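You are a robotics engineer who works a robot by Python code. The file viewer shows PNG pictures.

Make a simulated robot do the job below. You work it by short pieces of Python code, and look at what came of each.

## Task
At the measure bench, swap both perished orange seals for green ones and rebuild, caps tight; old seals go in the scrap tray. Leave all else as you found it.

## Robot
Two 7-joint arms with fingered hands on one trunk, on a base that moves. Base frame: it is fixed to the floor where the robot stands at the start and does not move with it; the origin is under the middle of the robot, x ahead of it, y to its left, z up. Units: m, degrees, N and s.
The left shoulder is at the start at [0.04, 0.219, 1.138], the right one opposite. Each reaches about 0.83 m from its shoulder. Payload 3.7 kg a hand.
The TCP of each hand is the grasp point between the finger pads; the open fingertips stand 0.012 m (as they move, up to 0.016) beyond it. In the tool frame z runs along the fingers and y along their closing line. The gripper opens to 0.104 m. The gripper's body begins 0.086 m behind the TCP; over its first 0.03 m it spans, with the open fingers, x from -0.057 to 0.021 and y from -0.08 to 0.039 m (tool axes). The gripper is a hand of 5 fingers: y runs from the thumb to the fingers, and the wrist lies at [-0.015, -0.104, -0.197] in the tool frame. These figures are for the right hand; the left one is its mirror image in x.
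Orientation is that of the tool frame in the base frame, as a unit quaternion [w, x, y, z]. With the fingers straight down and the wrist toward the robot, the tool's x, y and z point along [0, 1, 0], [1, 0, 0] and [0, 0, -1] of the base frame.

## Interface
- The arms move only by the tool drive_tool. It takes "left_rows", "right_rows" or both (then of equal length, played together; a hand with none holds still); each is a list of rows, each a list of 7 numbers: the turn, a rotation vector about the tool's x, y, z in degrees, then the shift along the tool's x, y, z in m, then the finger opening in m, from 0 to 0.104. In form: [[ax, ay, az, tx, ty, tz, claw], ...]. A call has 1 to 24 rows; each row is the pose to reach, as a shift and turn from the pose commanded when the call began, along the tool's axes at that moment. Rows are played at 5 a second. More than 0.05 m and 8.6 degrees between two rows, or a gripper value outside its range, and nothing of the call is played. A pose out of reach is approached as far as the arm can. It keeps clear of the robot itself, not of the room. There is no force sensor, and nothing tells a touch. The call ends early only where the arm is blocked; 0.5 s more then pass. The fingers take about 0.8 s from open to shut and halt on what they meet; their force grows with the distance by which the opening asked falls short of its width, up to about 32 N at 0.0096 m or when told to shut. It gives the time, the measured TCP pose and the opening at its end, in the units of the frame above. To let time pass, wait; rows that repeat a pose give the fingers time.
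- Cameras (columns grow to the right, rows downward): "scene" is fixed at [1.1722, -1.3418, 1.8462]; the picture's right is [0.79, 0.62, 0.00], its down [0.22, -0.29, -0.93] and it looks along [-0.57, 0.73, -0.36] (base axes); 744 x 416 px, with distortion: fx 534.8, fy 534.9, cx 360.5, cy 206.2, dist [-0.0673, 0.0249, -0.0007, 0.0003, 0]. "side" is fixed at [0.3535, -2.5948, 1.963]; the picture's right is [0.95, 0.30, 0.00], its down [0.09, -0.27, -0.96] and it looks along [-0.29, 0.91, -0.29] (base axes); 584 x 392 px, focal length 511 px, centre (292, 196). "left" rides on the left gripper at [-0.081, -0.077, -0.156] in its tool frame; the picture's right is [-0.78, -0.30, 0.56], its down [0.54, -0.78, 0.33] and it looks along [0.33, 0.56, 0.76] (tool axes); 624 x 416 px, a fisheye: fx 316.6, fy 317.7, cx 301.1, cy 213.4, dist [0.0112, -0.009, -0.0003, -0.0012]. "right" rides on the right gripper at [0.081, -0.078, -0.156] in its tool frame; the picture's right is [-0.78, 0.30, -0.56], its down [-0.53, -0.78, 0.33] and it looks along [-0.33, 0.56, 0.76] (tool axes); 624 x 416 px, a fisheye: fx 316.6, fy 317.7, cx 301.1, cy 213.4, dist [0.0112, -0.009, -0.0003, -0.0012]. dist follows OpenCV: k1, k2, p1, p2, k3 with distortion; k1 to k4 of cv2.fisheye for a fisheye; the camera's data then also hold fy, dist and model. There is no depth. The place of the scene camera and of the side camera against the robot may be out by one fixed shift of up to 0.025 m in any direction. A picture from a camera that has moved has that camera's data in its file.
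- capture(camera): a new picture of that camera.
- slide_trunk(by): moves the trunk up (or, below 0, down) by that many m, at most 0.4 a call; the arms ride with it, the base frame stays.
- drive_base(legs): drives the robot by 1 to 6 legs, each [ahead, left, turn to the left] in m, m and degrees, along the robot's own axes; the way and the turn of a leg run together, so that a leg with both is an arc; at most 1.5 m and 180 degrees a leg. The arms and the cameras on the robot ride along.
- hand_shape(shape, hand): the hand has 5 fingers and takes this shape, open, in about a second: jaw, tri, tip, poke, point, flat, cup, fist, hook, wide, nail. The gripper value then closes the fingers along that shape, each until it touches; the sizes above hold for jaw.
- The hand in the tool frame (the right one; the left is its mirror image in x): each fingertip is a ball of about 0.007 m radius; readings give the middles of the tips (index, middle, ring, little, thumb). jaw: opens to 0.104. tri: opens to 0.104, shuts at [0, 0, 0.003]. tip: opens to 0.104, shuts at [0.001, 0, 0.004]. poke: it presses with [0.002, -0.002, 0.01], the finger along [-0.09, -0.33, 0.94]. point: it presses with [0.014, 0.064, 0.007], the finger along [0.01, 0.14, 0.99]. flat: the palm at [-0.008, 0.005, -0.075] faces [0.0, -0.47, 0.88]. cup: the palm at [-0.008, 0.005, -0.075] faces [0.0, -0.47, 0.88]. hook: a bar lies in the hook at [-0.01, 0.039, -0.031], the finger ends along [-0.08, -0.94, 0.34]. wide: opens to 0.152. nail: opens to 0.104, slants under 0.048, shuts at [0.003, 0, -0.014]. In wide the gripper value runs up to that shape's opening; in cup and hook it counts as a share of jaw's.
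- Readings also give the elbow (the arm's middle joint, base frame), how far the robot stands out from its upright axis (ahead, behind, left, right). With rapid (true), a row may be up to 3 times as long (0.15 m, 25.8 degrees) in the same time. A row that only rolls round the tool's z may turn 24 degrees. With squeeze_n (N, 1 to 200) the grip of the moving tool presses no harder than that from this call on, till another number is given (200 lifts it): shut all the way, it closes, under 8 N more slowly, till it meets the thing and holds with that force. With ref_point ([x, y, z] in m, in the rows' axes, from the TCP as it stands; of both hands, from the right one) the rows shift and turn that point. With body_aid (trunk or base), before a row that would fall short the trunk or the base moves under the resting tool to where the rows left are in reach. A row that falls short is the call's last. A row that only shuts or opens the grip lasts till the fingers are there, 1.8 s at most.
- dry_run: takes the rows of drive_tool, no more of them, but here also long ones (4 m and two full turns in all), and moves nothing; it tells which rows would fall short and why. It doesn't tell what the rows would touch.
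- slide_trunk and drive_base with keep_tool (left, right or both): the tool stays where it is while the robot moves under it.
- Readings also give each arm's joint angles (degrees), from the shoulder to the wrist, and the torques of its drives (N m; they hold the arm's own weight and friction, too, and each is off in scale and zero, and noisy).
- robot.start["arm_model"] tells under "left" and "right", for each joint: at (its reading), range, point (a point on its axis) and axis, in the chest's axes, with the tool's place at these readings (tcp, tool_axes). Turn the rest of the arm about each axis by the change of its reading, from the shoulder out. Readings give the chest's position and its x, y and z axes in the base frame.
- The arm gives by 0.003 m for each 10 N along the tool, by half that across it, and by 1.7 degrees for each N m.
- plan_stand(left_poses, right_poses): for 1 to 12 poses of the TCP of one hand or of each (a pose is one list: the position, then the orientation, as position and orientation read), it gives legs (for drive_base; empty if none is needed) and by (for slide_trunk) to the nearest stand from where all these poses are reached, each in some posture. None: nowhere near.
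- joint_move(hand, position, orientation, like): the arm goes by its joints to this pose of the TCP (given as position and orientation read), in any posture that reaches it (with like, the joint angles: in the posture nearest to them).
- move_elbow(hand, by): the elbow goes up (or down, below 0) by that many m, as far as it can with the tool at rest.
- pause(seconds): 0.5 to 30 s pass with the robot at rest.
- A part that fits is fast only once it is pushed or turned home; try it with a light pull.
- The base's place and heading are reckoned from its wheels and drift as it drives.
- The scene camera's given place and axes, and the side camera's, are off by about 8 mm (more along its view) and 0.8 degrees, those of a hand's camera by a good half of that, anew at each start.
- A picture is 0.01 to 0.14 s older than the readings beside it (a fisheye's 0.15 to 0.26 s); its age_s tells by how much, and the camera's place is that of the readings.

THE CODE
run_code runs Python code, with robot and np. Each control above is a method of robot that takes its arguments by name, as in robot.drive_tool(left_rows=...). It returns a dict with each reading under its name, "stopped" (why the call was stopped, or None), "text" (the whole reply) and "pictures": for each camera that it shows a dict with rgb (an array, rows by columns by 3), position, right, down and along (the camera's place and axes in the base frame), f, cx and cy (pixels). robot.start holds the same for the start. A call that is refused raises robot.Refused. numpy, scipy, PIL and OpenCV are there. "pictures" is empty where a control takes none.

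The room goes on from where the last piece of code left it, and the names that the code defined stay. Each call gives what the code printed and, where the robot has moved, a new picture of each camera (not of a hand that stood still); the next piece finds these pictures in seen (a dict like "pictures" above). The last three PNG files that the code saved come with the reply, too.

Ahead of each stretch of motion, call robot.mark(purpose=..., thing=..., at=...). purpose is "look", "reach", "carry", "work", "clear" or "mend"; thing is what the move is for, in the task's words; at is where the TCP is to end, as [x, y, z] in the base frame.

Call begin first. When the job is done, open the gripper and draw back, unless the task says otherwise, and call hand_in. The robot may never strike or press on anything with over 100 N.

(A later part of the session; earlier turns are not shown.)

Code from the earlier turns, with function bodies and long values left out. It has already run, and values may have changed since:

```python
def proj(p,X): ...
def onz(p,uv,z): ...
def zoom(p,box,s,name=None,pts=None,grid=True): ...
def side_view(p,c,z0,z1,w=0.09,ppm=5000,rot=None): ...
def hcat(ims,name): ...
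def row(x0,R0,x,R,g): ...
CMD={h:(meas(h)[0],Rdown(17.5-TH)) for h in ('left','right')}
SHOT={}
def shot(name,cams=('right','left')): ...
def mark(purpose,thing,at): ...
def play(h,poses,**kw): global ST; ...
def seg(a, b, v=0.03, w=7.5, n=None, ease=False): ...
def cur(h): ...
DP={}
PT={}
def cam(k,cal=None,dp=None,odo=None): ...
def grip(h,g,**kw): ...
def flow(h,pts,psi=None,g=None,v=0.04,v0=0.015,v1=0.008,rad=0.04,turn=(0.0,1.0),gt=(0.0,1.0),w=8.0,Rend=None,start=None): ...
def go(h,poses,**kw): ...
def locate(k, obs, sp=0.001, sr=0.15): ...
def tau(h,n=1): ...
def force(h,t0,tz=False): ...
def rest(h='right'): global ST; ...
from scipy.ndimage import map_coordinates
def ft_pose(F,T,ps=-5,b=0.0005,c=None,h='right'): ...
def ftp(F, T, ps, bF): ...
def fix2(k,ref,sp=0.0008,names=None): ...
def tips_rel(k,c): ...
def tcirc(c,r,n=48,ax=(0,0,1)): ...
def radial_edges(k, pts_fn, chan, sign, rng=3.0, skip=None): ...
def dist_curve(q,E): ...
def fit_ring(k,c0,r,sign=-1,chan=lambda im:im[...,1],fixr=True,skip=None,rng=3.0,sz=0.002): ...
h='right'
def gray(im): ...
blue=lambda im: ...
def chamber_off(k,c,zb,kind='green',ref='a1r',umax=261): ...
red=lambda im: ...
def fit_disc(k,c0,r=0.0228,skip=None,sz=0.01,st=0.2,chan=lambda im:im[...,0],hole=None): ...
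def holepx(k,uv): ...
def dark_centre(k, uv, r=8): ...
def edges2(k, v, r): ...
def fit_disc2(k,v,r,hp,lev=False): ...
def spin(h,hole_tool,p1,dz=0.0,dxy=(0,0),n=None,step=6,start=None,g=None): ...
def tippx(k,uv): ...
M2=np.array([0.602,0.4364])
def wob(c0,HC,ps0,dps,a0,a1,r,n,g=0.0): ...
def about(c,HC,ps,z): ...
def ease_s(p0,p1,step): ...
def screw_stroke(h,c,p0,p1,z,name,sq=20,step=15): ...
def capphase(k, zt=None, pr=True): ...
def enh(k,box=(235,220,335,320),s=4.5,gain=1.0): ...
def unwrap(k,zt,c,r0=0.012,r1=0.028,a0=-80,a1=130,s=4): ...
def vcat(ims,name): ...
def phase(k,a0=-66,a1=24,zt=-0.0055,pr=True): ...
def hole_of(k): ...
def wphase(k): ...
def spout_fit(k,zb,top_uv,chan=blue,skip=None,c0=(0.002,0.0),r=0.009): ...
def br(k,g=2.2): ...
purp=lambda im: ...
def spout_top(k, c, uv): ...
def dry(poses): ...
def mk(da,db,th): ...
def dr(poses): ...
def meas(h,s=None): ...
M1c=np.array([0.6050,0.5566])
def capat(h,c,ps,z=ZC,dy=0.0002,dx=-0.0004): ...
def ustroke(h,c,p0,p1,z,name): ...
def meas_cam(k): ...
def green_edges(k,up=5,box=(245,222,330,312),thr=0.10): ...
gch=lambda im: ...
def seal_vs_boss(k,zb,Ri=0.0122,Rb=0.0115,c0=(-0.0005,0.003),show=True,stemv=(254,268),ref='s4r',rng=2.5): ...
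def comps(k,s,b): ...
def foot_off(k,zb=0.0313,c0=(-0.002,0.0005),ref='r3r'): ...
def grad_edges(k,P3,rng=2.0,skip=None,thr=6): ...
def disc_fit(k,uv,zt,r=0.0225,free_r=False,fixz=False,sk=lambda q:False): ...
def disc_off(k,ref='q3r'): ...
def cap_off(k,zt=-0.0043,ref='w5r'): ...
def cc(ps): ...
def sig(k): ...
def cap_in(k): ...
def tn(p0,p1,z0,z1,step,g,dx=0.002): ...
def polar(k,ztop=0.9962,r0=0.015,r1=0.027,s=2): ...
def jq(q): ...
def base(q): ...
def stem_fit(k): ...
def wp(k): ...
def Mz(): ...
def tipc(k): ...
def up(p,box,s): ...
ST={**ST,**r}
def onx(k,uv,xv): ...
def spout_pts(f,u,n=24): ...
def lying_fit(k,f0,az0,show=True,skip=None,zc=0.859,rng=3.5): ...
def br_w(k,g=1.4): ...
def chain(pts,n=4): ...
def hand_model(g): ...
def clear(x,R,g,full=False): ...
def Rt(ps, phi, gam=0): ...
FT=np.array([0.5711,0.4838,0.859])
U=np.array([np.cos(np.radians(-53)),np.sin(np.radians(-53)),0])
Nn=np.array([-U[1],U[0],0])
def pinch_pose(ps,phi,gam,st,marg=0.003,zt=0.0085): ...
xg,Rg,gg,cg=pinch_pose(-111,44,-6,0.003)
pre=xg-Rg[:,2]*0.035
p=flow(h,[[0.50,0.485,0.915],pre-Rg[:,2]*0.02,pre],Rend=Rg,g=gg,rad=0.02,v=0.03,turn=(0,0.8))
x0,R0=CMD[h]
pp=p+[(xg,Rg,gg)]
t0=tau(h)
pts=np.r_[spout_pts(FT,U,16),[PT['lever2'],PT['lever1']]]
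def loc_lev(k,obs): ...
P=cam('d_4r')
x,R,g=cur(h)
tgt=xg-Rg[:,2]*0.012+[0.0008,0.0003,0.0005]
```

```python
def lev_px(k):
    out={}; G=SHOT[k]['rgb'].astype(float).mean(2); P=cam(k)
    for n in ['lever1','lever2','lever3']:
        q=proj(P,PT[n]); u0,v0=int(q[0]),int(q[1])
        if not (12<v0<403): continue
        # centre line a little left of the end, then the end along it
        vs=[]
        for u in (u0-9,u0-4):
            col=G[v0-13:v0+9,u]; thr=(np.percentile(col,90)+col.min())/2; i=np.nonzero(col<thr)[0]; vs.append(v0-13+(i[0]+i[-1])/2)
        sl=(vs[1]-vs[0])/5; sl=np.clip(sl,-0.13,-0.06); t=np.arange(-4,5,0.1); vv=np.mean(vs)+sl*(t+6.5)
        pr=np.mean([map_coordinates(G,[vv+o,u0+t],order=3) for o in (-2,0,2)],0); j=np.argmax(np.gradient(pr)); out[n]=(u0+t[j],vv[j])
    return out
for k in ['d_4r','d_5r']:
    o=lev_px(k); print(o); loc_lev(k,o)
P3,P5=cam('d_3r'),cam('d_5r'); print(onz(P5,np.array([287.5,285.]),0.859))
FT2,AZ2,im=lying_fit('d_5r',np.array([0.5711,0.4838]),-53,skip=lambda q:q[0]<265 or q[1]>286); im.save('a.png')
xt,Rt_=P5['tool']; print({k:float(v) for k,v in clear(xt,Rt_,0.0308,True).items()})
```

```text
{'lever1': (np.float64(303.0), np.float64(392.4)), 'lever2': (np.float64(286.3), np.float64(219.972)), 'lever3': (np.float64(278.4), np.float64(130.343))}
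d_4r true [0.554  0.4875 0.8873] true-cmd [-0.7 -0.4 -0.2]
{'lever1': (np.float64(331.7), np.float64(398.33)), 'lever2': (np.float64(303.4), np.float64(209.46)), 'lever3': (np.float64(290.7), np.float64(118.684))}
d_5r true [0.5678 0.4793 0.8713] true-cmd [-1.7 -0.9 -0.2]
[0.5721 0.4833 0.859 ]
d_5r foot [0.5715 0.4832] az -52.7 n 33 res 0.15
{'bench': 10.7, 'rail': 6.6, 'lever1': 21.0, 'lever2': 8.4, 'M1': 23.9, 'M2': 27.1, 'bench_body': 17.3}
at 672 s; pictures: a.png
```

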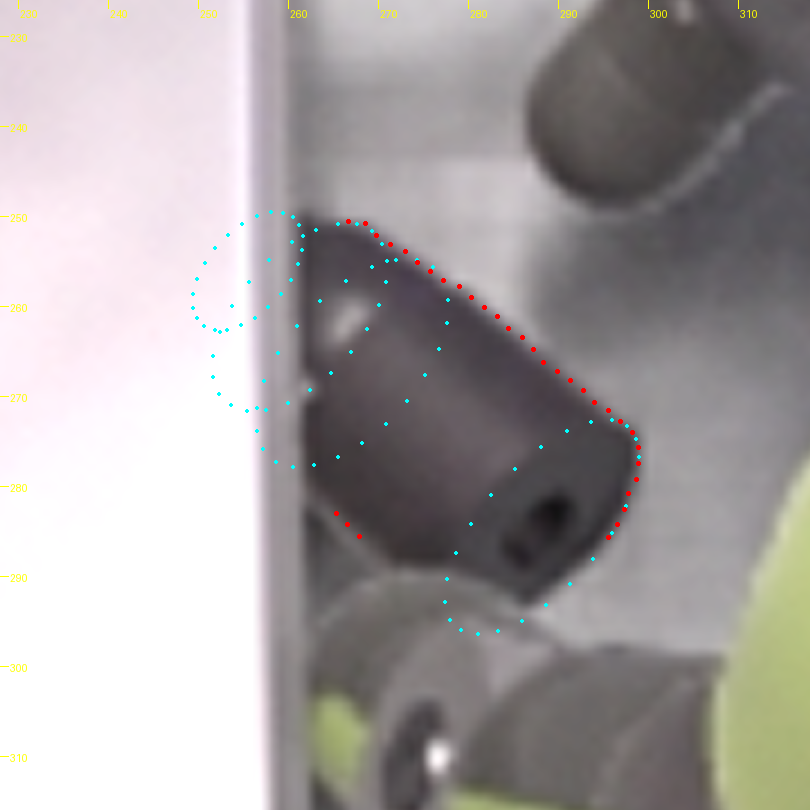

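```python
FT=np.array([0.5716,0.4832,0.859]); xg,Rg,gg,cg=pinch_pose(-111,44,-6,0.0037); print(xg,{k:float(v) for k,v in clear(xg,Rg,0.0308,True).items()})
def tips_vs(x,R,k=None):
    T=np.array(ST['right_fingertips'])[[0,4]]; W=x+T@R.T
    for nm,w in zip(('index','thumb'),W): d=w-FT; print('  ',nm,w,'s %.1f n %.1f z %.1f'%(1000*d@U,1000*d@Nn,1000*d[2]))
tips_vs(xg,Rg)
x,R,g=cur(h); tgt=xg+[0.0014,0.0009,0.0003]
go(h,seg(cur(h),(tgt,Rg,g),n=5,ease=True)); rest(); shot('d_6',[h]); print(force(h,t0))
DP['d_6r']=np.zeros(6); o=lev_px('d_6r'); print(o); xt,Rq=loc_lev('d_6r',o); tips_vs(xt,Rq)
zoom(br_w('d_6r',1.5),(220,180,370,340),6.5,'a.png',pts=np.r_[spout_pts(FT,U,16),[PT['lever2'],PT['lever1']]])
```

```text
[0.5769 0.4746 0.8625] {'bench': 2.0, 'rail': 2.4, 'lever1': 18.5, 'lever2': 4.2, 'M1': 17.1, 'M2': 18.3, 'bench_body': 8.3}
   index [0.5702 0.4532 0.8611] s 23.1 n -19.2 z 2.1
   thumb [0.5886 0.4927 0.8588] s 2.7 n 19.3 z -0.2
right t 672.9 stopped None meas [0.5771 0.4745 0.8632] psi -115.2 d(mm) [-1.2 -1.1  0.4] dR [-0.12  0.22 -0.06] gap 0.0306
  q [92.6, -4.3, -124.2, 72.5, -89.7, 114.9, 40.4] tau [12.08, 0.71, 2.19, -1.13, -0.39, 0.65, -0.14] chest z 1.1336
right t 673.4 stopped None meas [0.5769 0.4747 0.8633] psi -115.1 d(mm) [-1.4 -0.9  0.5] dR [-0.16  0.24  0.05] gap 0.0293
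  q [92.6, -4.3, -124.2, 72.6, -89.7, 114.9, 40.4] tau [12.59, 1.56, 2.35, -0.72, -0.17, 0.6, -0.09] chest z 1.1336
[-0.15 -0.38  2.02]
{'lever1': (np.float64(354.2), np.float64(400.88)), 'lever2': (np.float64(318.6), np.float64(203.44)), 'lever3': (np.float64(300.4), np.float64(110.46))}
d_6r true [0.5775 0.475  0.8631] true-cmd [-0.8 -0.6  0.3]
   index [0.5708 0.4535 0.8618] s 23.2 n -18.5 z 2.8
   thumb [0.5894 0.4934 0.8603] s 2.5 n 20.4 z 1.3
at 673 s; pictures: scene, right, side, a.png
```

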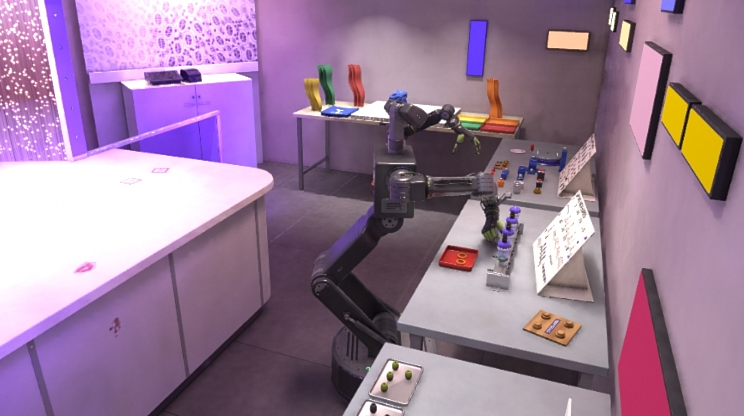

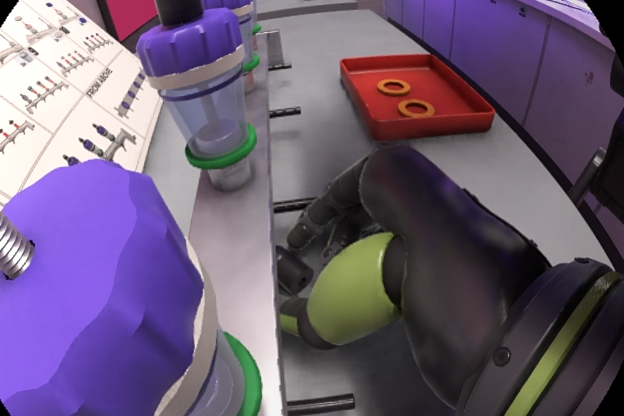

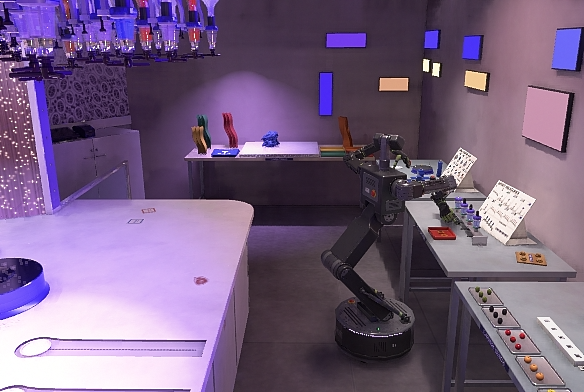

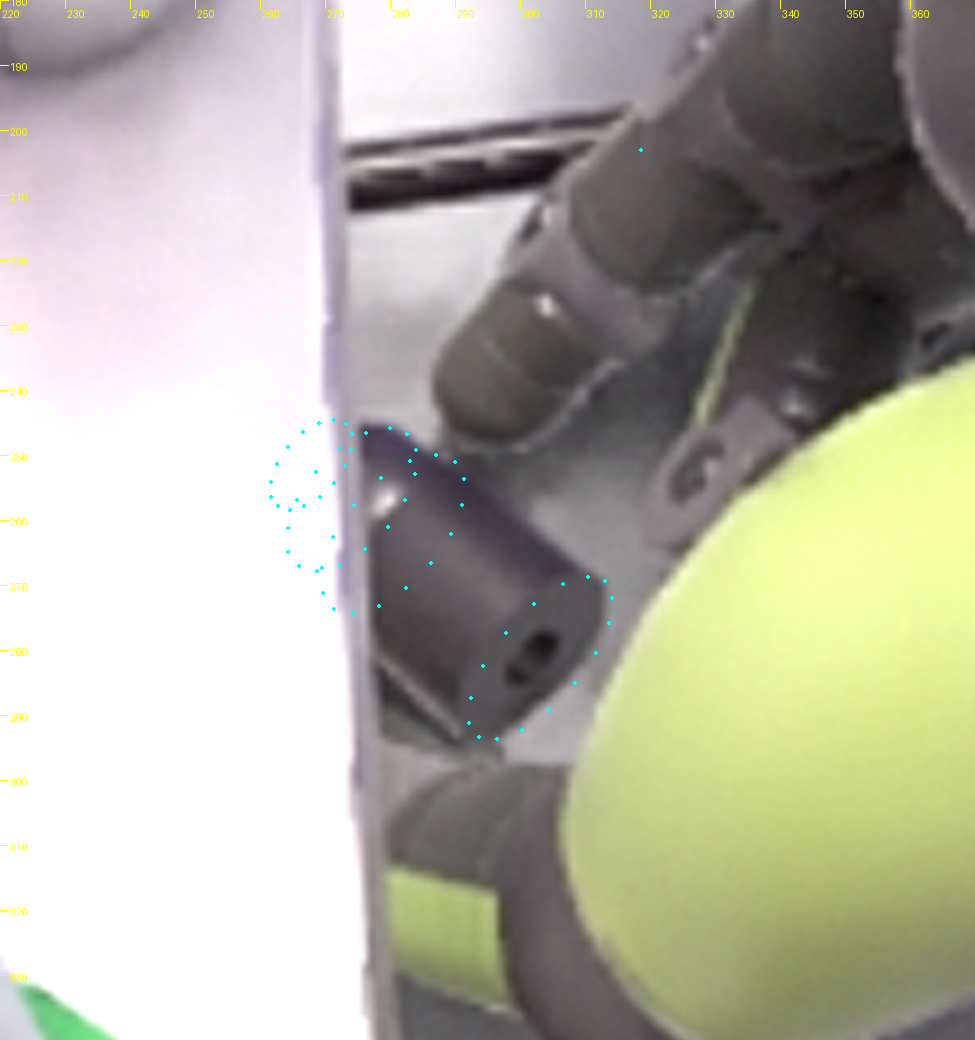

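```python
grip(h,0.0,squeeze_n=6); shot('d_7',[h]); print(force(h,t0))
zoom(br('d_7r',1.5),(220,180,370,340),6.5,'a.png')
```

```text
right t 674.7 stopped None meas [0.5765 0.4738 0.8627] psi -115.3 d(mm) [-1.8 -1.7 -0.1] dR [-0.22  0.26 -0.1 ] gap 0.0177
  q [92.5, -4.3, -124.3, 72.5, -89.7, 114.9, 40.3] tau [12.88, 0.41, 2.57, -0.8, -0.26, 0.91, -0.03] chest z 1.1336
  tips [[0.0008, 0.0166, 0.0033], [-0.0082, -0.0041, -0.0513], [0.0009, -0.0131, 0.0019]]
[ 0.76 -1.02 -0.01]
at 675 s; pictures: scene, right, side, a.png
```

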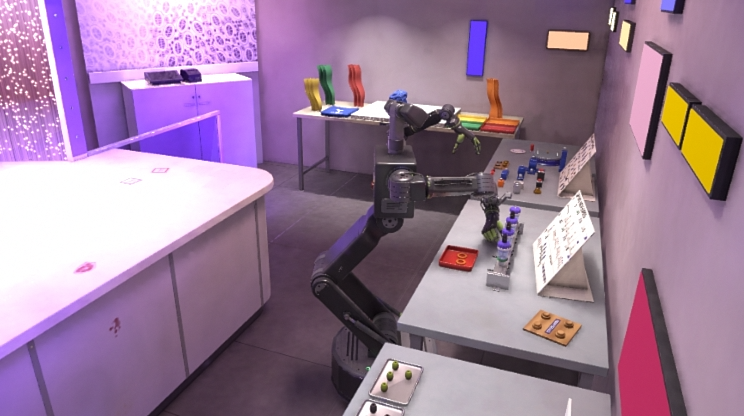

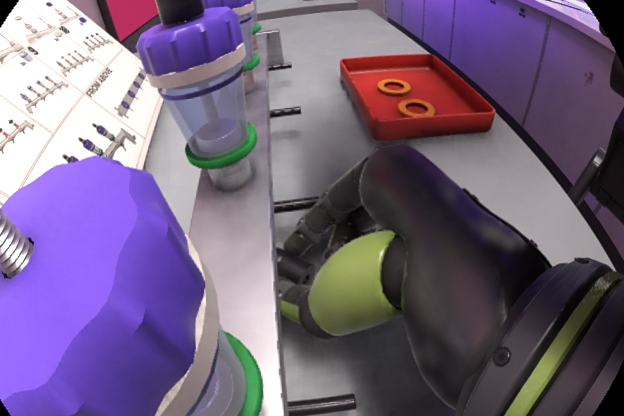

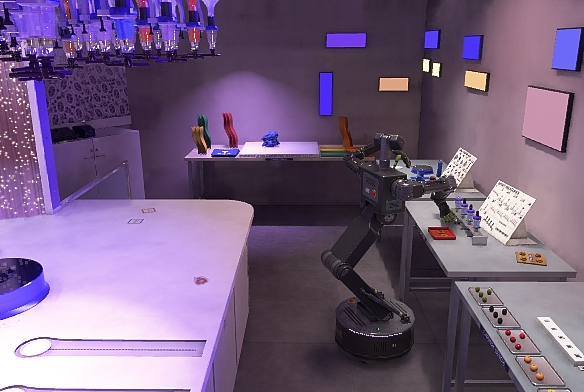

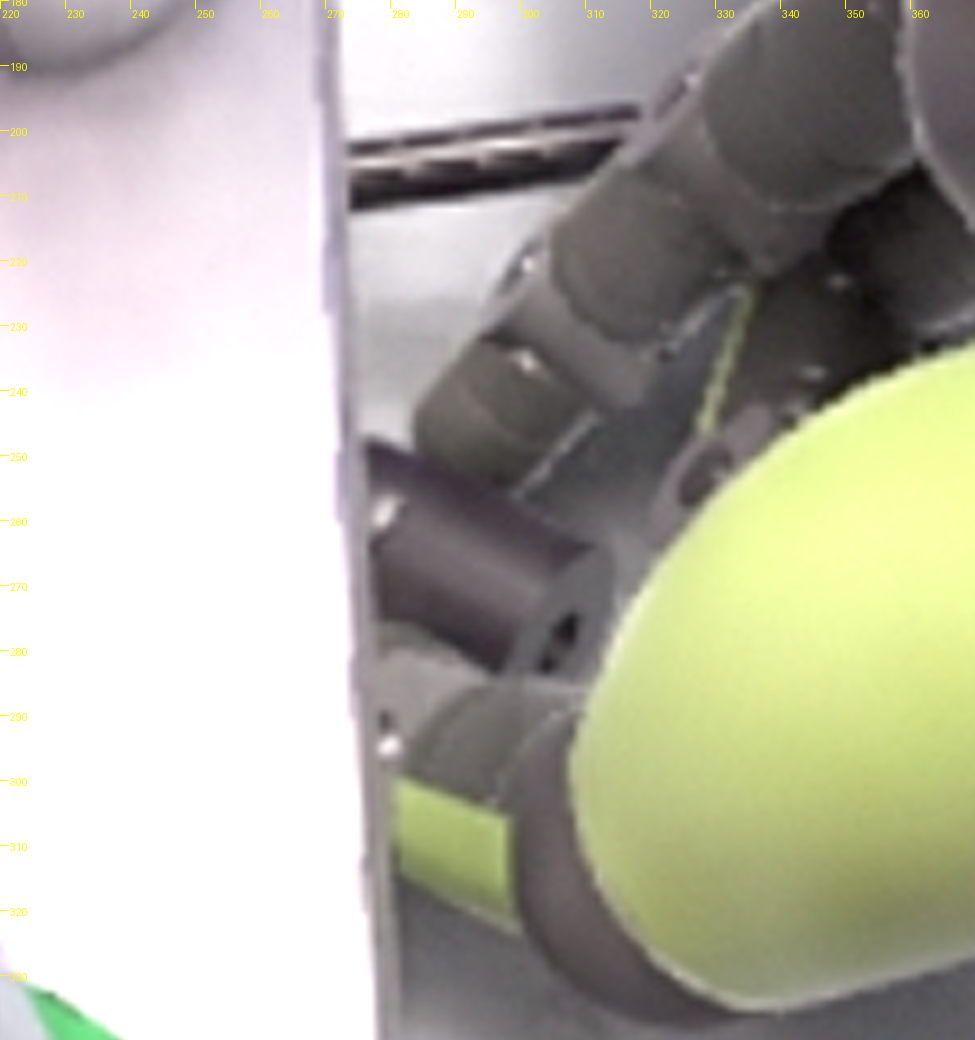

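```python
PC=np.array([0.0005,0.0,0.003])     # pinch centre in the tool
def pose_at(c,ps,phi,gam=0): R=Rt(ps,phi,gam); return np.array(c)-R@PC,R
def drun(poses):
    x0,R0=CMD[h]; idx=np.unique(np.linspace(0,len(poses)-1,min(24,len(poses))).round().astype(int))
    t=robot.dry_run(right_rows=[row(x0,R0,*poses[i]) for i in idx])['text']; return 'ok' if 'every row is in reach' in t else t[:260].replace('\n',' ')
x,R,g=cur(h); back=np.array([-0.87,0.49,0])
for spot in [(0.48,0.50),(0.47,0.45)]:
  for ps in (-40,-20,0,20,40):
    c=np.r_[spot,0.860]
    seq=[(x+back*0.04+[0,0,0.004],R,0)]+[(*pose_at(c+[0,0,0.005],p_,44),0) for p_ in np.linspace(-100,ps,6)]+[(*pose_at(c,ps,f),0) for f in (44,20,0,-20,-35,-45)]+[(*pose_at(c+[0,0,0.015],ps+(-55-ps)*t,-45+90*t),0) for t in (0,0.25,0.5,0.75,1)]+[(*pose_at(c+[0,0,0.01],-55,0),0)]
    print(spot,ps,drun(seq),{k:float(v) for k,v in clear(*pose_at(c,ps,-45),0.028,True).items()})
```

```text
(0.48, 0.5) -40 ok {'bench': 2.2, 'rail': 31.2, 'lever1': 31.6, 'M1': 32.5, 'bench_body': 10.8}
(0.48, 0.5) -20 ok {'bench': 2.2, 'rail': 49.2, 'lever1': 34.8, 'M1': 49.0, 'bench_body': 10.8}
(0.48, 0.5) 0 right hand would fall short: row 7, 8, 9 (row 7: joint 3, 5 at its end (1 is at the shoulder); short by 0.001 m and 19.0 degrees; another posture of the arm reaches the last pose; with body_aid the robot looks for a place from which the rows are in reach) righ {'bench': 2.2, 'lever1': 42.1, 'bench_body': 10.8}
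(0.48, 0.5) 20 right hand would fall short: row 6, 7, 8, 9 (row 6: joint 3, 5 at its end (1 is at the shoulder); short by 0.001 m and 16.0 degrees; another posture of the arm reaches the last pose; with body_aid the robot looks for a place from which the rows are in reach) r {'bench': 2.2, 'bench_body': 10.8}
(0.48, 0.5) 40 right hand would fall short: row 5, 6, 7, 8, 9, 10 (row 5: joint 3, 5 at its end (1 is at the shoulder); short by 0.001 m and 3.0 degrees; another posture of the arm reaches the last pose; with body_aid the robot looks for a place from which the rows are in re {'bench': 2.2, 'bench_body': 10.8}
(0.47, 0.45) -40 ok {'bench': 2.2, 'rail': 39.7, 'lever2': 33.1, 'bench_body': 10.8}
(0.47, 0.45) -20 right hand would fall short: row 6, 7, 8, 9 (row 6: joint 4 at its end (1 is at the shoulder); short by 0.001 m and 4.0 degrees; another posture of the arm reaches the last pose; with body_aid the robot looks for a place from which the rows are in reach) right {'bench': 2.2, 'lever2': 45.0, 'bench_body': 10.8}
(0.47, 0.45) 0 right hand would fall short: row 6, 7, 8, 9, 10 (row 6: joint 4 at its end (1 is at the shoulder); short by 0.002 m and 20.0 degrees; another posture of the arm reaches the last pose; with body_aid the robot looks for a place from which the rows are in reach)  {'bench': 2.2, 'bench_body': 10.8}
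(0.47, 0.45) 20 right hand would fall short: row 5, 6, 7, 8, 9, 10 (row 5: joint 4 at its end (1 is at the shoulder); short by 0.001 m and 12.0 degrees; another posture of the arm reaches the last pose; with body_aid the robot looks for a place from which the rows are in reac {'bench': 2.2, 'bench_body': 10.8}
(0.47, 0.45) 40 right hand would fall short: row 5, 6, 7, 8, 9, 10, 11 (row 5: joint 4 at its end (1 is at the shoulder); short by 0.001 m and 24.0 degrees; another posture of the arm reaches the last pose; with body_aid the robot looks for a place from which the rows are in  {'bench': 2.2, 'bench_body': 10.8}
at 675 s; pictures: scene, side
```

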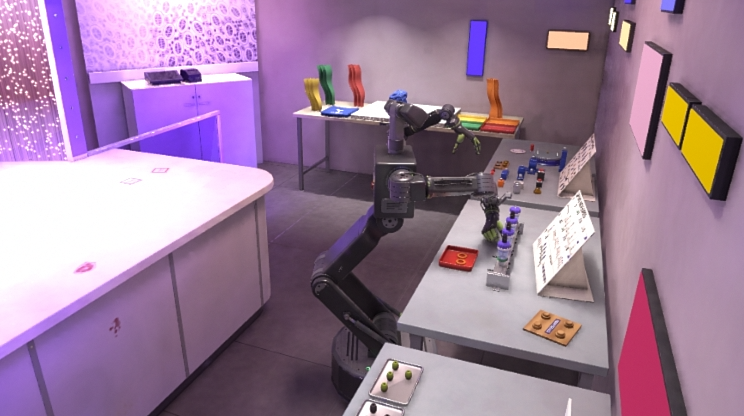

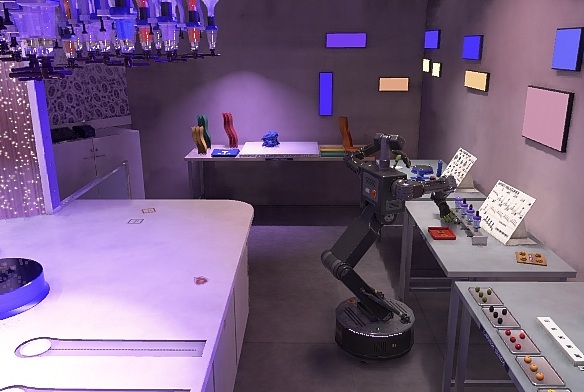

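```python
SP=np.array([0.475,0.51,0.860])
mark('mend','dropped spout: draw it out from under the rail',SP)
x,R,g=cur(h)
p=[(x+back*d+[0,0,z],R,0.0) for d,z in [(0.002,0.0008),(0.006,0.0018),(0.013,0.003),(0.022,0.004),(0.032,0.005),(0.040,0.005)]]
print([round(1000*clear(q[0]-[0.0014,0.001,0],q[1],0.018),1) for q in p])
go(h,p); shot('d_8',[h]); print(ST['right_fingertips'])
zoom(br('d_8r',1.5),(220,180,370,340),6.5,'a.png')
```

```text
[np.float64(4.7), np.float64(7.4), np.float64(11.6), np.float64(12.6), np.float64(13.6), np.float64(13.6)]
right t 676.5 stopped None meas [0.5413 0.4943 0.8677] psi -115.3 d(mm) [-2.2 -0.8 -0.1] dR [-0.22  0.26 -0.1 ] gap 0.0164
  q [93.0, -8.3, -123.8, 74.1, -85.1, 115.9, 45.5] tau [12.76, 1.32, 2.6, -1.08, -0.27, 1.02, -0.06] chest z 1.1373
[[0.0008, 0.0166, 0.0033], [-0.0084, -0.0037, -0.0524], [-0.0244, -0.0053, -0.0607], [-0.0364, -0.0061, -0.0657], [0.0013, -0.0139, 0.0034]]
at 676 s; pictures: scene, right, side, a.png
```

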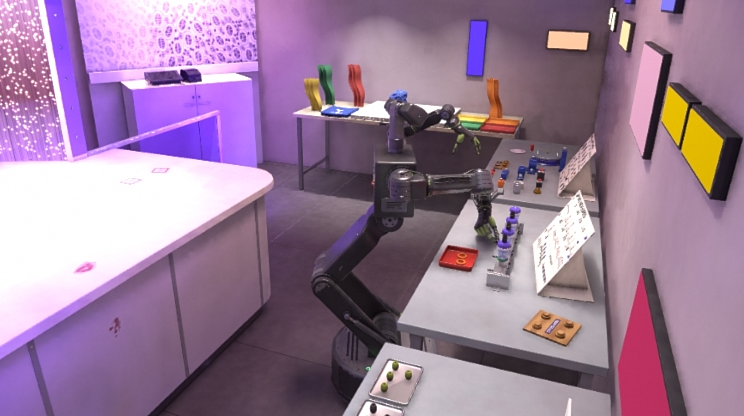

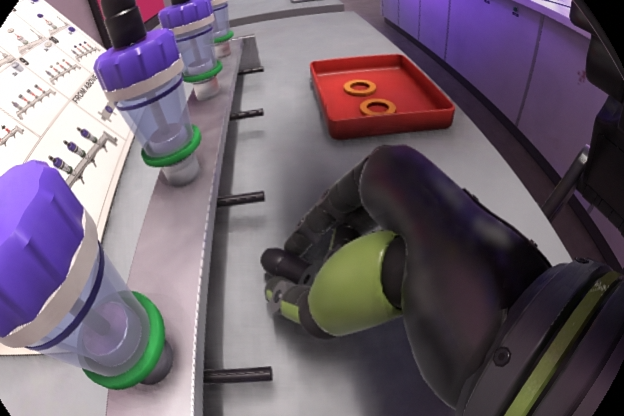

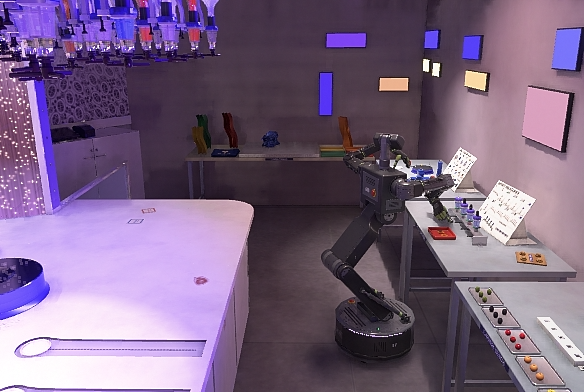

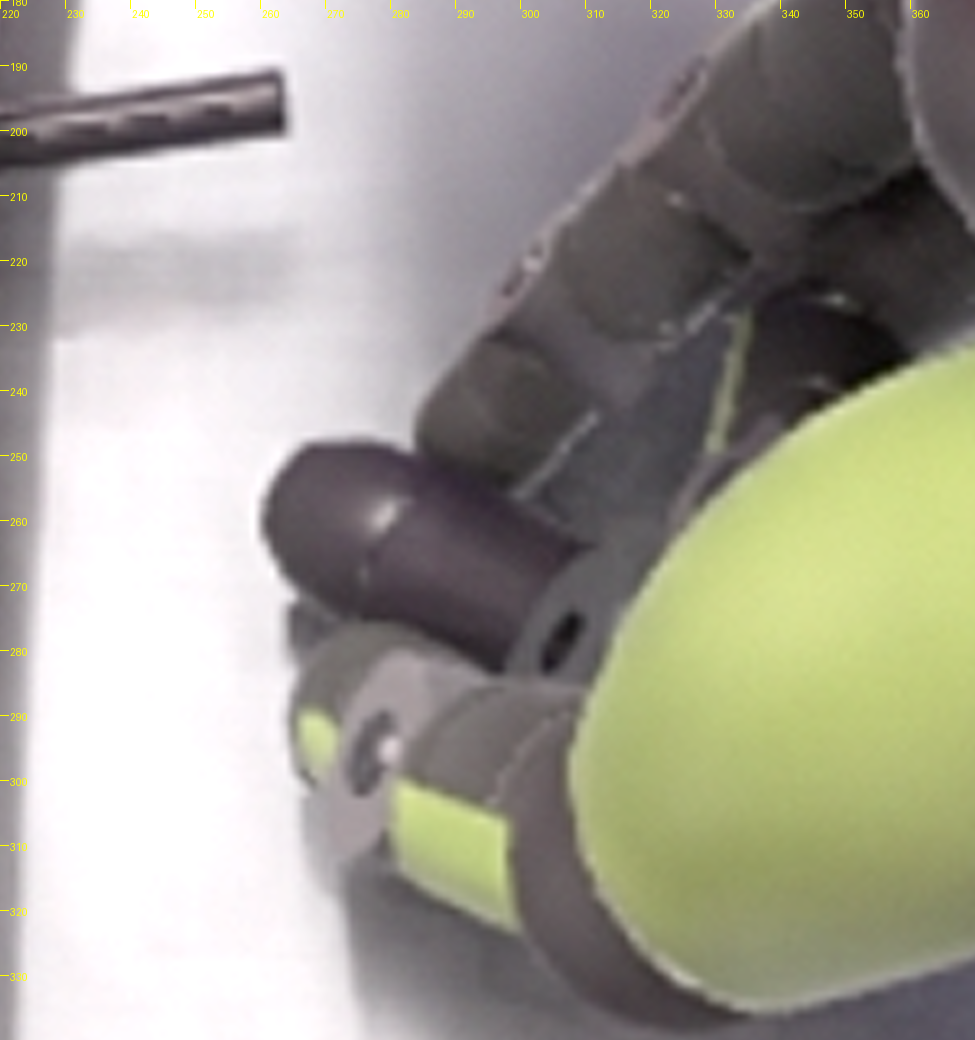

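```python
mark('mend','dropped spout: lay it in the open',SP)
xs,Rs=pose_at(SP+[0,0,0.0008],-40,44)
p=flow(h,[xs+[0.012,-0.002,0.008],xs+[0,0,0.006],xs],Rend=Rs,rad=0.006,v=0.02,v0=0.006,v1=0.002,turn=(0.0,0.85))
print(len(p),[round(1000*clear(q[0],q[1],0.018)) for q in p],drun(p))
go(h,p); rest(); shot('d_9',[h]); DP['d_9r']=np.zeros(6); print(ST['right_fingertips'])
zoom(br('d_9r',1.5),(220,180,370,340),6.5,'a.png')
```

```text
12 [14, 15, 15, 16, 16, 16, 16, 16, 16, 16, 12, 8] ok
right t 679.1 stopped None meas [0.4721 0.5076 0.8639] psi -40.1 d(mm) [-1.3 -0.5  1.3] dR [ 0.08  0.46 -0.12] gap 0.0172
  q [101.5, 4.0, -134.6, 134.0, -139.4, 100.8, 34.8] tau [10.06, 0.98, 2.17, 0.6, -0.52, 0.94, 0.01] chest z 1.1365
right t 679.6 stopped None meas [0.4722 0.5076 0.8641] psi -40.1 d(mm) [-1.2 -0.6  1.5] dR [-0.06  0.41 -0.07] gap 0.0172
  q [101.5, 4.0, -134.5, 134.0, -139.3, 100.8, 34.8] tau [10.15, 1.44, 2.26, 0.53, -0.54, 0.92, -0.04] chest z 1.1366
[[0.0008, 0.0166, 0.0033], [-0.0084, -0.0046, -0.0542], [-0.0244, -0.0053, -0.0607], [-0.0364, -0.0061, -0.0657], [0.0013, -0.0146, 0.0032]]
at 680 s; pictures: scene, right, side, a.png
```

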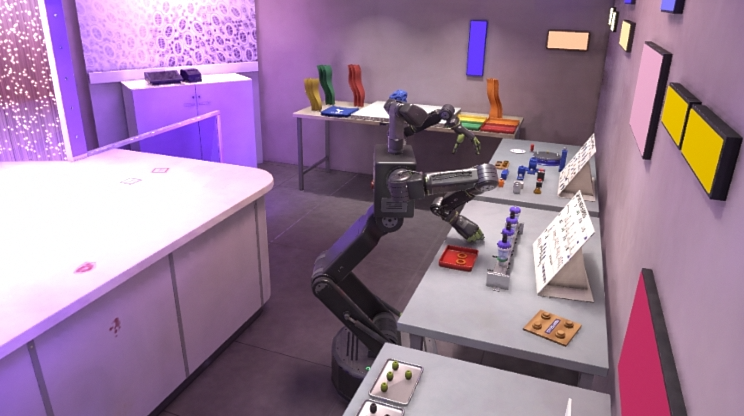

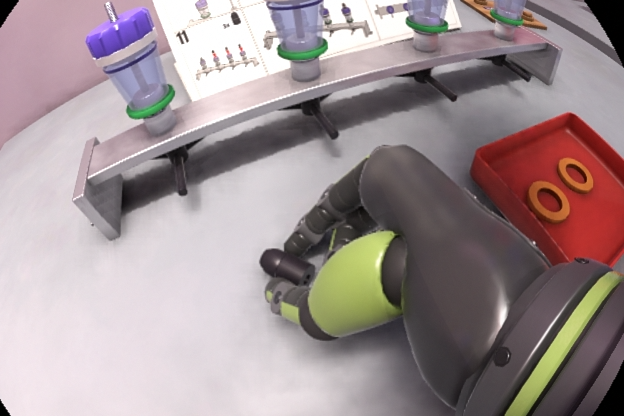

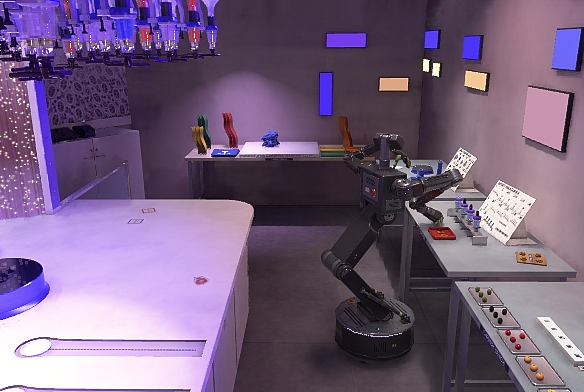

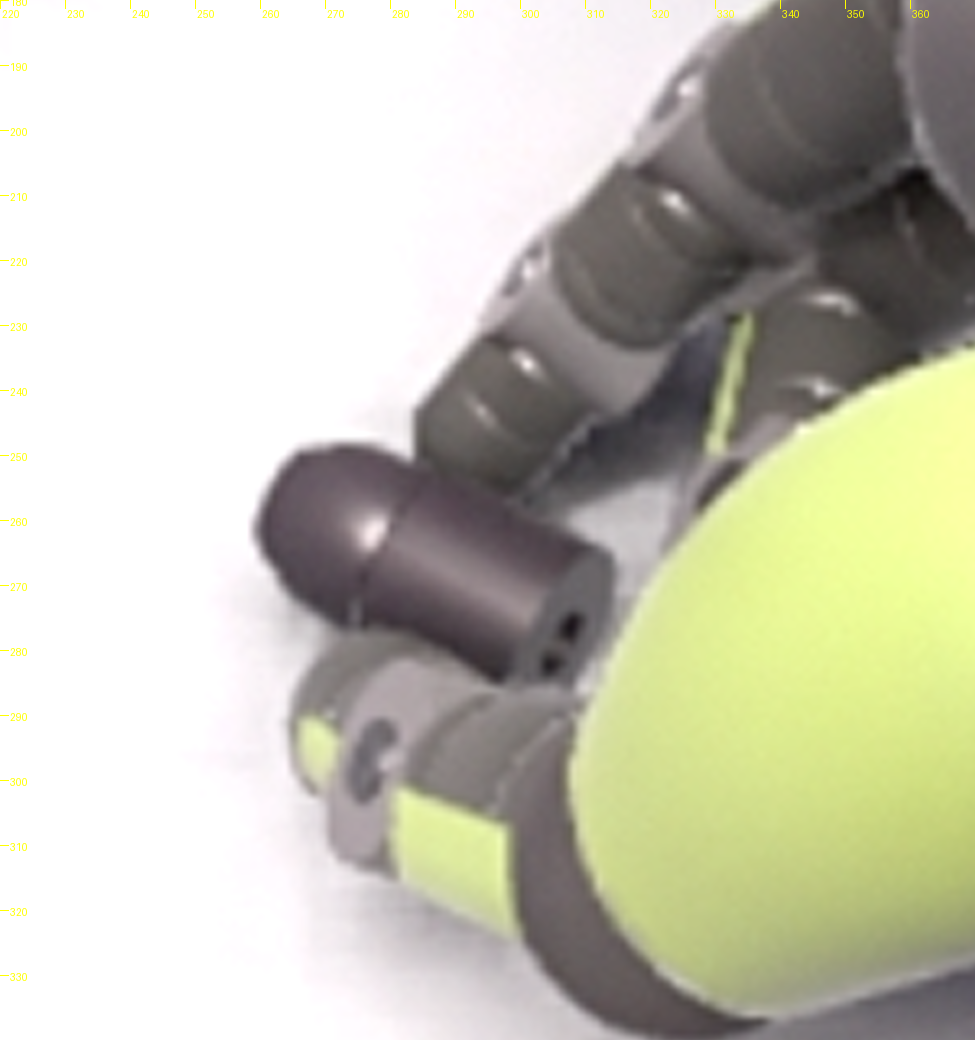

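```python
x,R,g=cur(h); t0=tau(h)
play(h,[(x+[0,0,-0.0008],R,0.0),(x+[0,0,-0.0016],R,0.0)]); print(force(h,t0)); grip(h,0.028); rest(); shot('e_1',[h]); DP['e_1r']=np.zeros(6)
xm,Rm=meas(h); u0=Rm[:,0]*0.72+Rm[:,2]*0.69
FT,AZ,im=lying_fit('e_1r',xm+Rm@PC-u0*0.014,np.degrees(np.arctan2(u0[1],u0[0])),skip=lambda q:q[1]>280 and q[0]>295)
U=np.array([np.cos(np.radians(AZ)),np.sin(np.radians(AZ)),0]); Nn=np.array([-U[1],U[0],0]); tips_vs(xm,Rm); im.save('a.png')
```

```text
right t 680.3 stopped None meas [0.4724 0.5064 0.863 ] psi -40.1 d(mm) [-1.1 -1.8  2. ] dR [ 0.08  0.46 -0.12] gap 0.0172
  q [101.3, 3.8, -134.5, 133.9, -139.4, 101.1, 35.0] tau [9.09, 0.11, 1.97, 0.9, -0.41, 0.61, -0.06] chest z 1.1366
[ 1.14 -0.02  1.25]
right t 682.1 stopped None meas [0.4706 0.5069 0.8616] psi -40.2 d(mm) [-2.9 -1.2  0.6] dR [ 0.01  0.32 -0.18] gap 0.0266
  q [101.2, 3.8, -134.7, 133.8, -139.5, 101.0, 35.0] tau [9.6, 1.58, 1.83, 0.42, -0.39, 0.52, -0.1] chest z 1.1366
  tips [[-0.0002, 0.0211, 0.0038], [-0.0084, -0.0046, -0.0542], [0.0011, -0.0197, 0.0028]]
right t 682.6 stopped None meas [0.4708 0.507  0.8614] psi -40.2 d(mm) [-2.7 -1.2  0.4] dR [ 0.01  0.32 -0.18] gap 0.0283
  q [101.2, 3.8, -134.7, 133.8, -139.5, 100.9, 34.9] tau [9.36, 1.74, 1.9, 0.44, -0.42, 0.64, -0.05] chest z 1.1366
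e_1r foot [0.4614 0.5012] az 35.5 n 68 res 0.24
   index [0.4891 0.4953 0.858 ] s 19.1 n -21.0 z -1.0
   thumb [0.4575 0.5218 0.8602] s 8.8 n 19.0 z 1.2
at 683 s; pictures: scene, right, side, a.png
```

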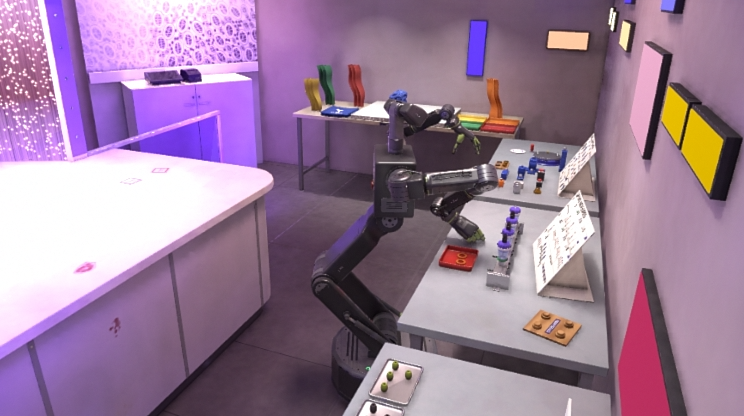

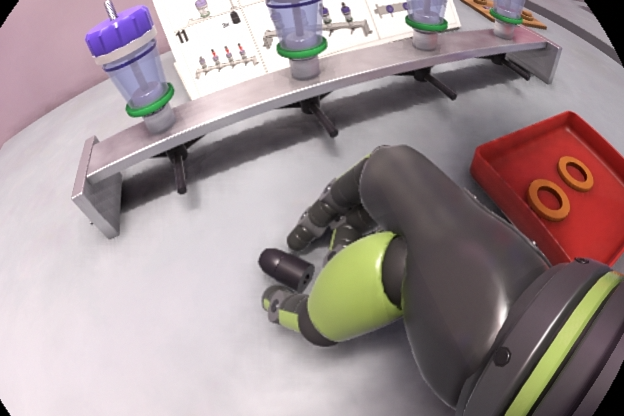

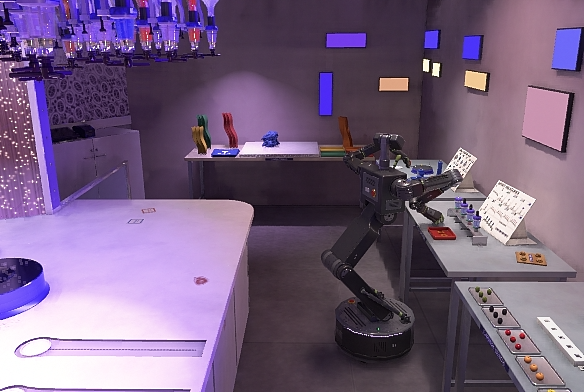

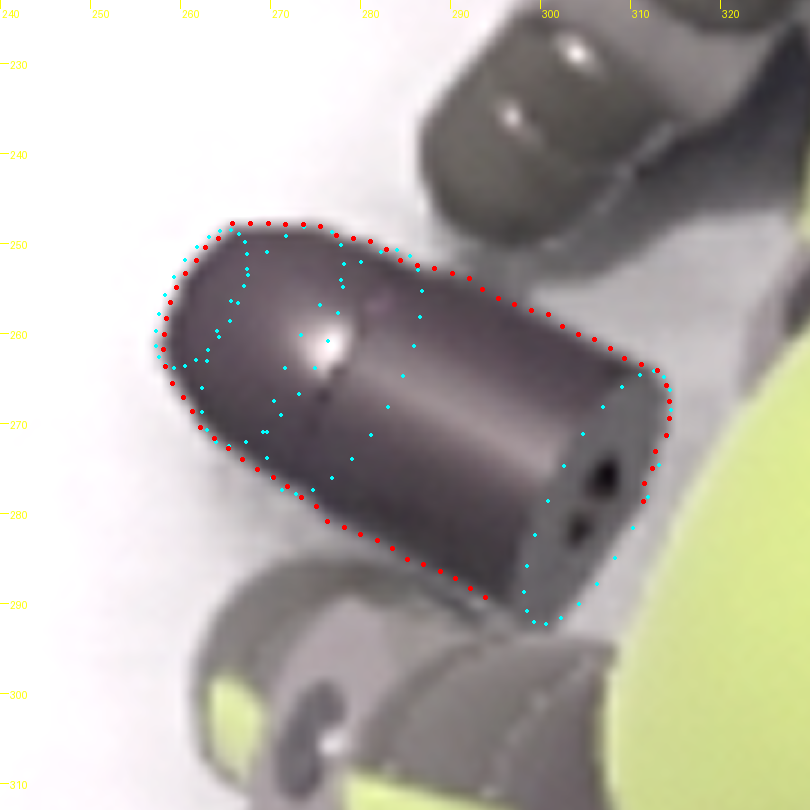

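```python
def plate_clear(x,R,g):
    S=hand_model(g); P=x+S[:,:3]@R.T; q=np.abs(P-[0.606,0.6335,0.8775])-[0.040,0.0055,0.0275]
    return (np.linalg.norm(np.maximum(q,0),axis=1)-S[:,3]).min()
c=FT+U*0.014
for ps in (-54.5,-50,-47,-44):
    print(ps,[(f,round(1000*plate_clear(*pose_at(c,ps,f),0.03)),round(1000*clear(*pose_at(c,ps,f),0.03))) for f in (-30,-35,-40,-45)])
```

```text
-54.5 [(-30, 42, 12), (-35, 31, 12), (-40, 23, 11), (-45, 18, -2)]
-50 [(-30, 49, 12), (-35, 38, 12), (-40, 31, 11), (-45, 26, 10)]
-47 [(-30, 54, 12), (-35, 44, 12), (-40, 37, 11), (-45, 32, 10)]
-44 [(-30, 59, 12), (-35, 50, 12), (-40, 43, 11), (-45, 40, 10)]
at 683 s; pictures: none, as the robot has not moved
```

```python
mark('mend','dropped spout: take it from the tip side',c)
bias=np.array([0.0015,0.0014,0.0])
x,R,g=cur(h); c0=x+R@PC; c1=c+bias+[0,0,0.0035]
p=[]
for t in ease_s(0,84,7.5):
    cc_=c0+(c1-c0)*min(1,t*2.5)+np.array([0,0,0.001])*np.sin(np.pi*t); p.append((*pose_at(cc_,-40-12*t,44-84*t),0.034))
print(len(p),drun(p))
go(h,p); rest(); shot('e_2',[h]); DP['e_2r']=np.zeros(6); t0=tau(h)
xm,Rm=meas(h); tips_vs(xm,Rm)
zoom(br_w('e_2r',1.8),(220,190,370,340),6.5,'a.png',pts=spout_pts(FT,U,16))
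```

```text
14 ok
right t 685.9 stopped None meas [0.4748 0.5104 0.8648] psi -52.0 d(mm) [-0.7 -1.3 -0.3] dR [-0.08  0.3   0.  ] gap 0.0339
  q [95.5, -6.9, -122.0, 67.3, -71.4, 114.9, -55.6] tau [12.88, 1.59, 2.72, -0.92, -0.24, 0.93, 0.02] chest z 1.1352
right t 686.4 stopped None meas [0.4747 0.5104 0.8647] psi -52.0 d(mm) [-0.8 -1.3 -0.4] dR [ 0.03  0.32 -0.03] gap 0.0339
  q [95.5, -6.9, -121.9, 67.3, -71.5, 114.9, -55.5] tau [13.28, 1.42, 2.6, -1.02, -0.19, 0.95, 0.1] chest z 1.1351
   index [0.4878 0.4899 0.8616] s 14.9 n -24.6 z 2.6
   thumb [0.4571 0.5281 0.8625] s 12.1 n 24.3 z 3.5
at 686 s; pictures: scene, right, side, a.png
```

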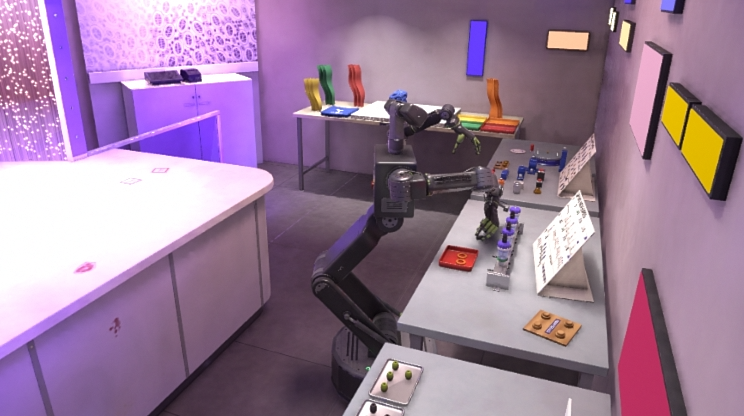

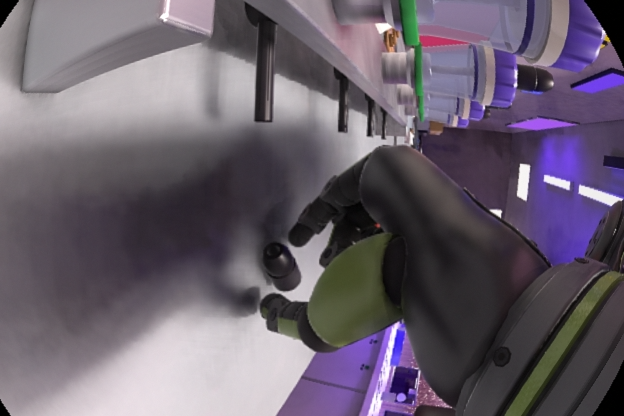

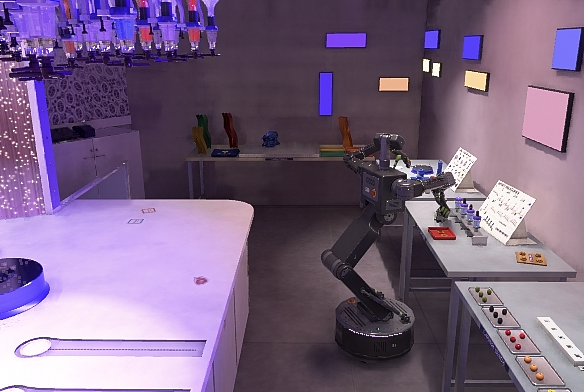

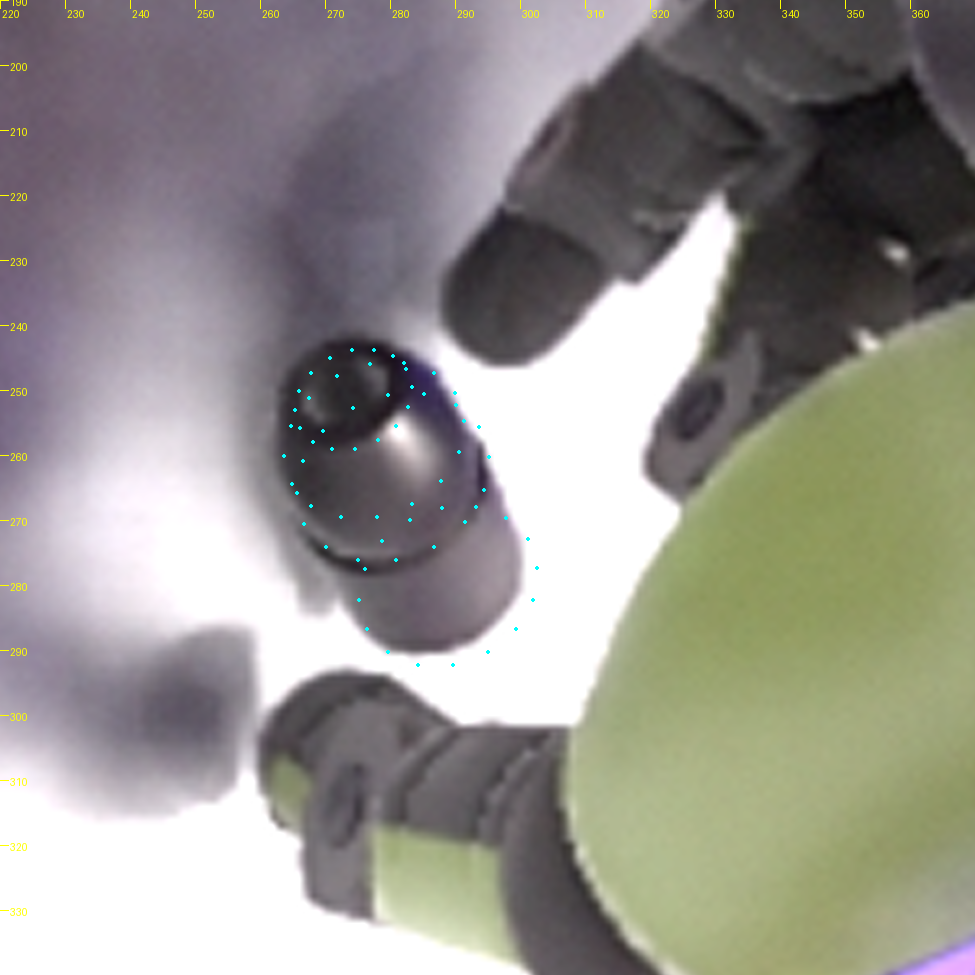

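```python
x,R,g=cur(h); xn=x-Nn*0.0006+[0,0,-0.0033]
play(h,[((x+xn)/2,R,0.030),(xn,R,0.026),(xn,R,0.026)]); shot('e_3',[h]); DP['e_3r']=np.zeros(6); print(force(h,t0))
xm,Rm=meas(h); tips_vs(xm,Rm)
zoom(br_w('e_3r',1.8),(240,210,340,320),8,'a.png',pts=spout_pts(FT,U,16))
hcat([side_view(cam('e_2r'),c_,0.91,1.035,w=0.07,ppm=7000) for c_ in [M1c,M2]],'b.png')
```

```text
right t 687.4 stopped None meas [0.4746 0.5116 0.8627] psi -52.0 d(mm) [-1.3  0.4  0.9] dR [ 0.03  0.32 -0.03] gap 0.0242
  q [95.0, -7.0, -122.1, 67.1, -71.7, 114.6, -55.5] tau [13.53, 0.73, 2.63, -1.04, -0.15, 0.96, 0.07] chest z 1.1351
[ 0.33 -0.37 -0.47]
   index [0.4827 0.4991 0.8592] s 16.1 n -14.1 z 0.2
   thumb [0.4636 0.5232 0.8611] s 14.6 n 16.6 z 2.1
at 687 s; pictures: scene, right, side, a.png, b.png
```

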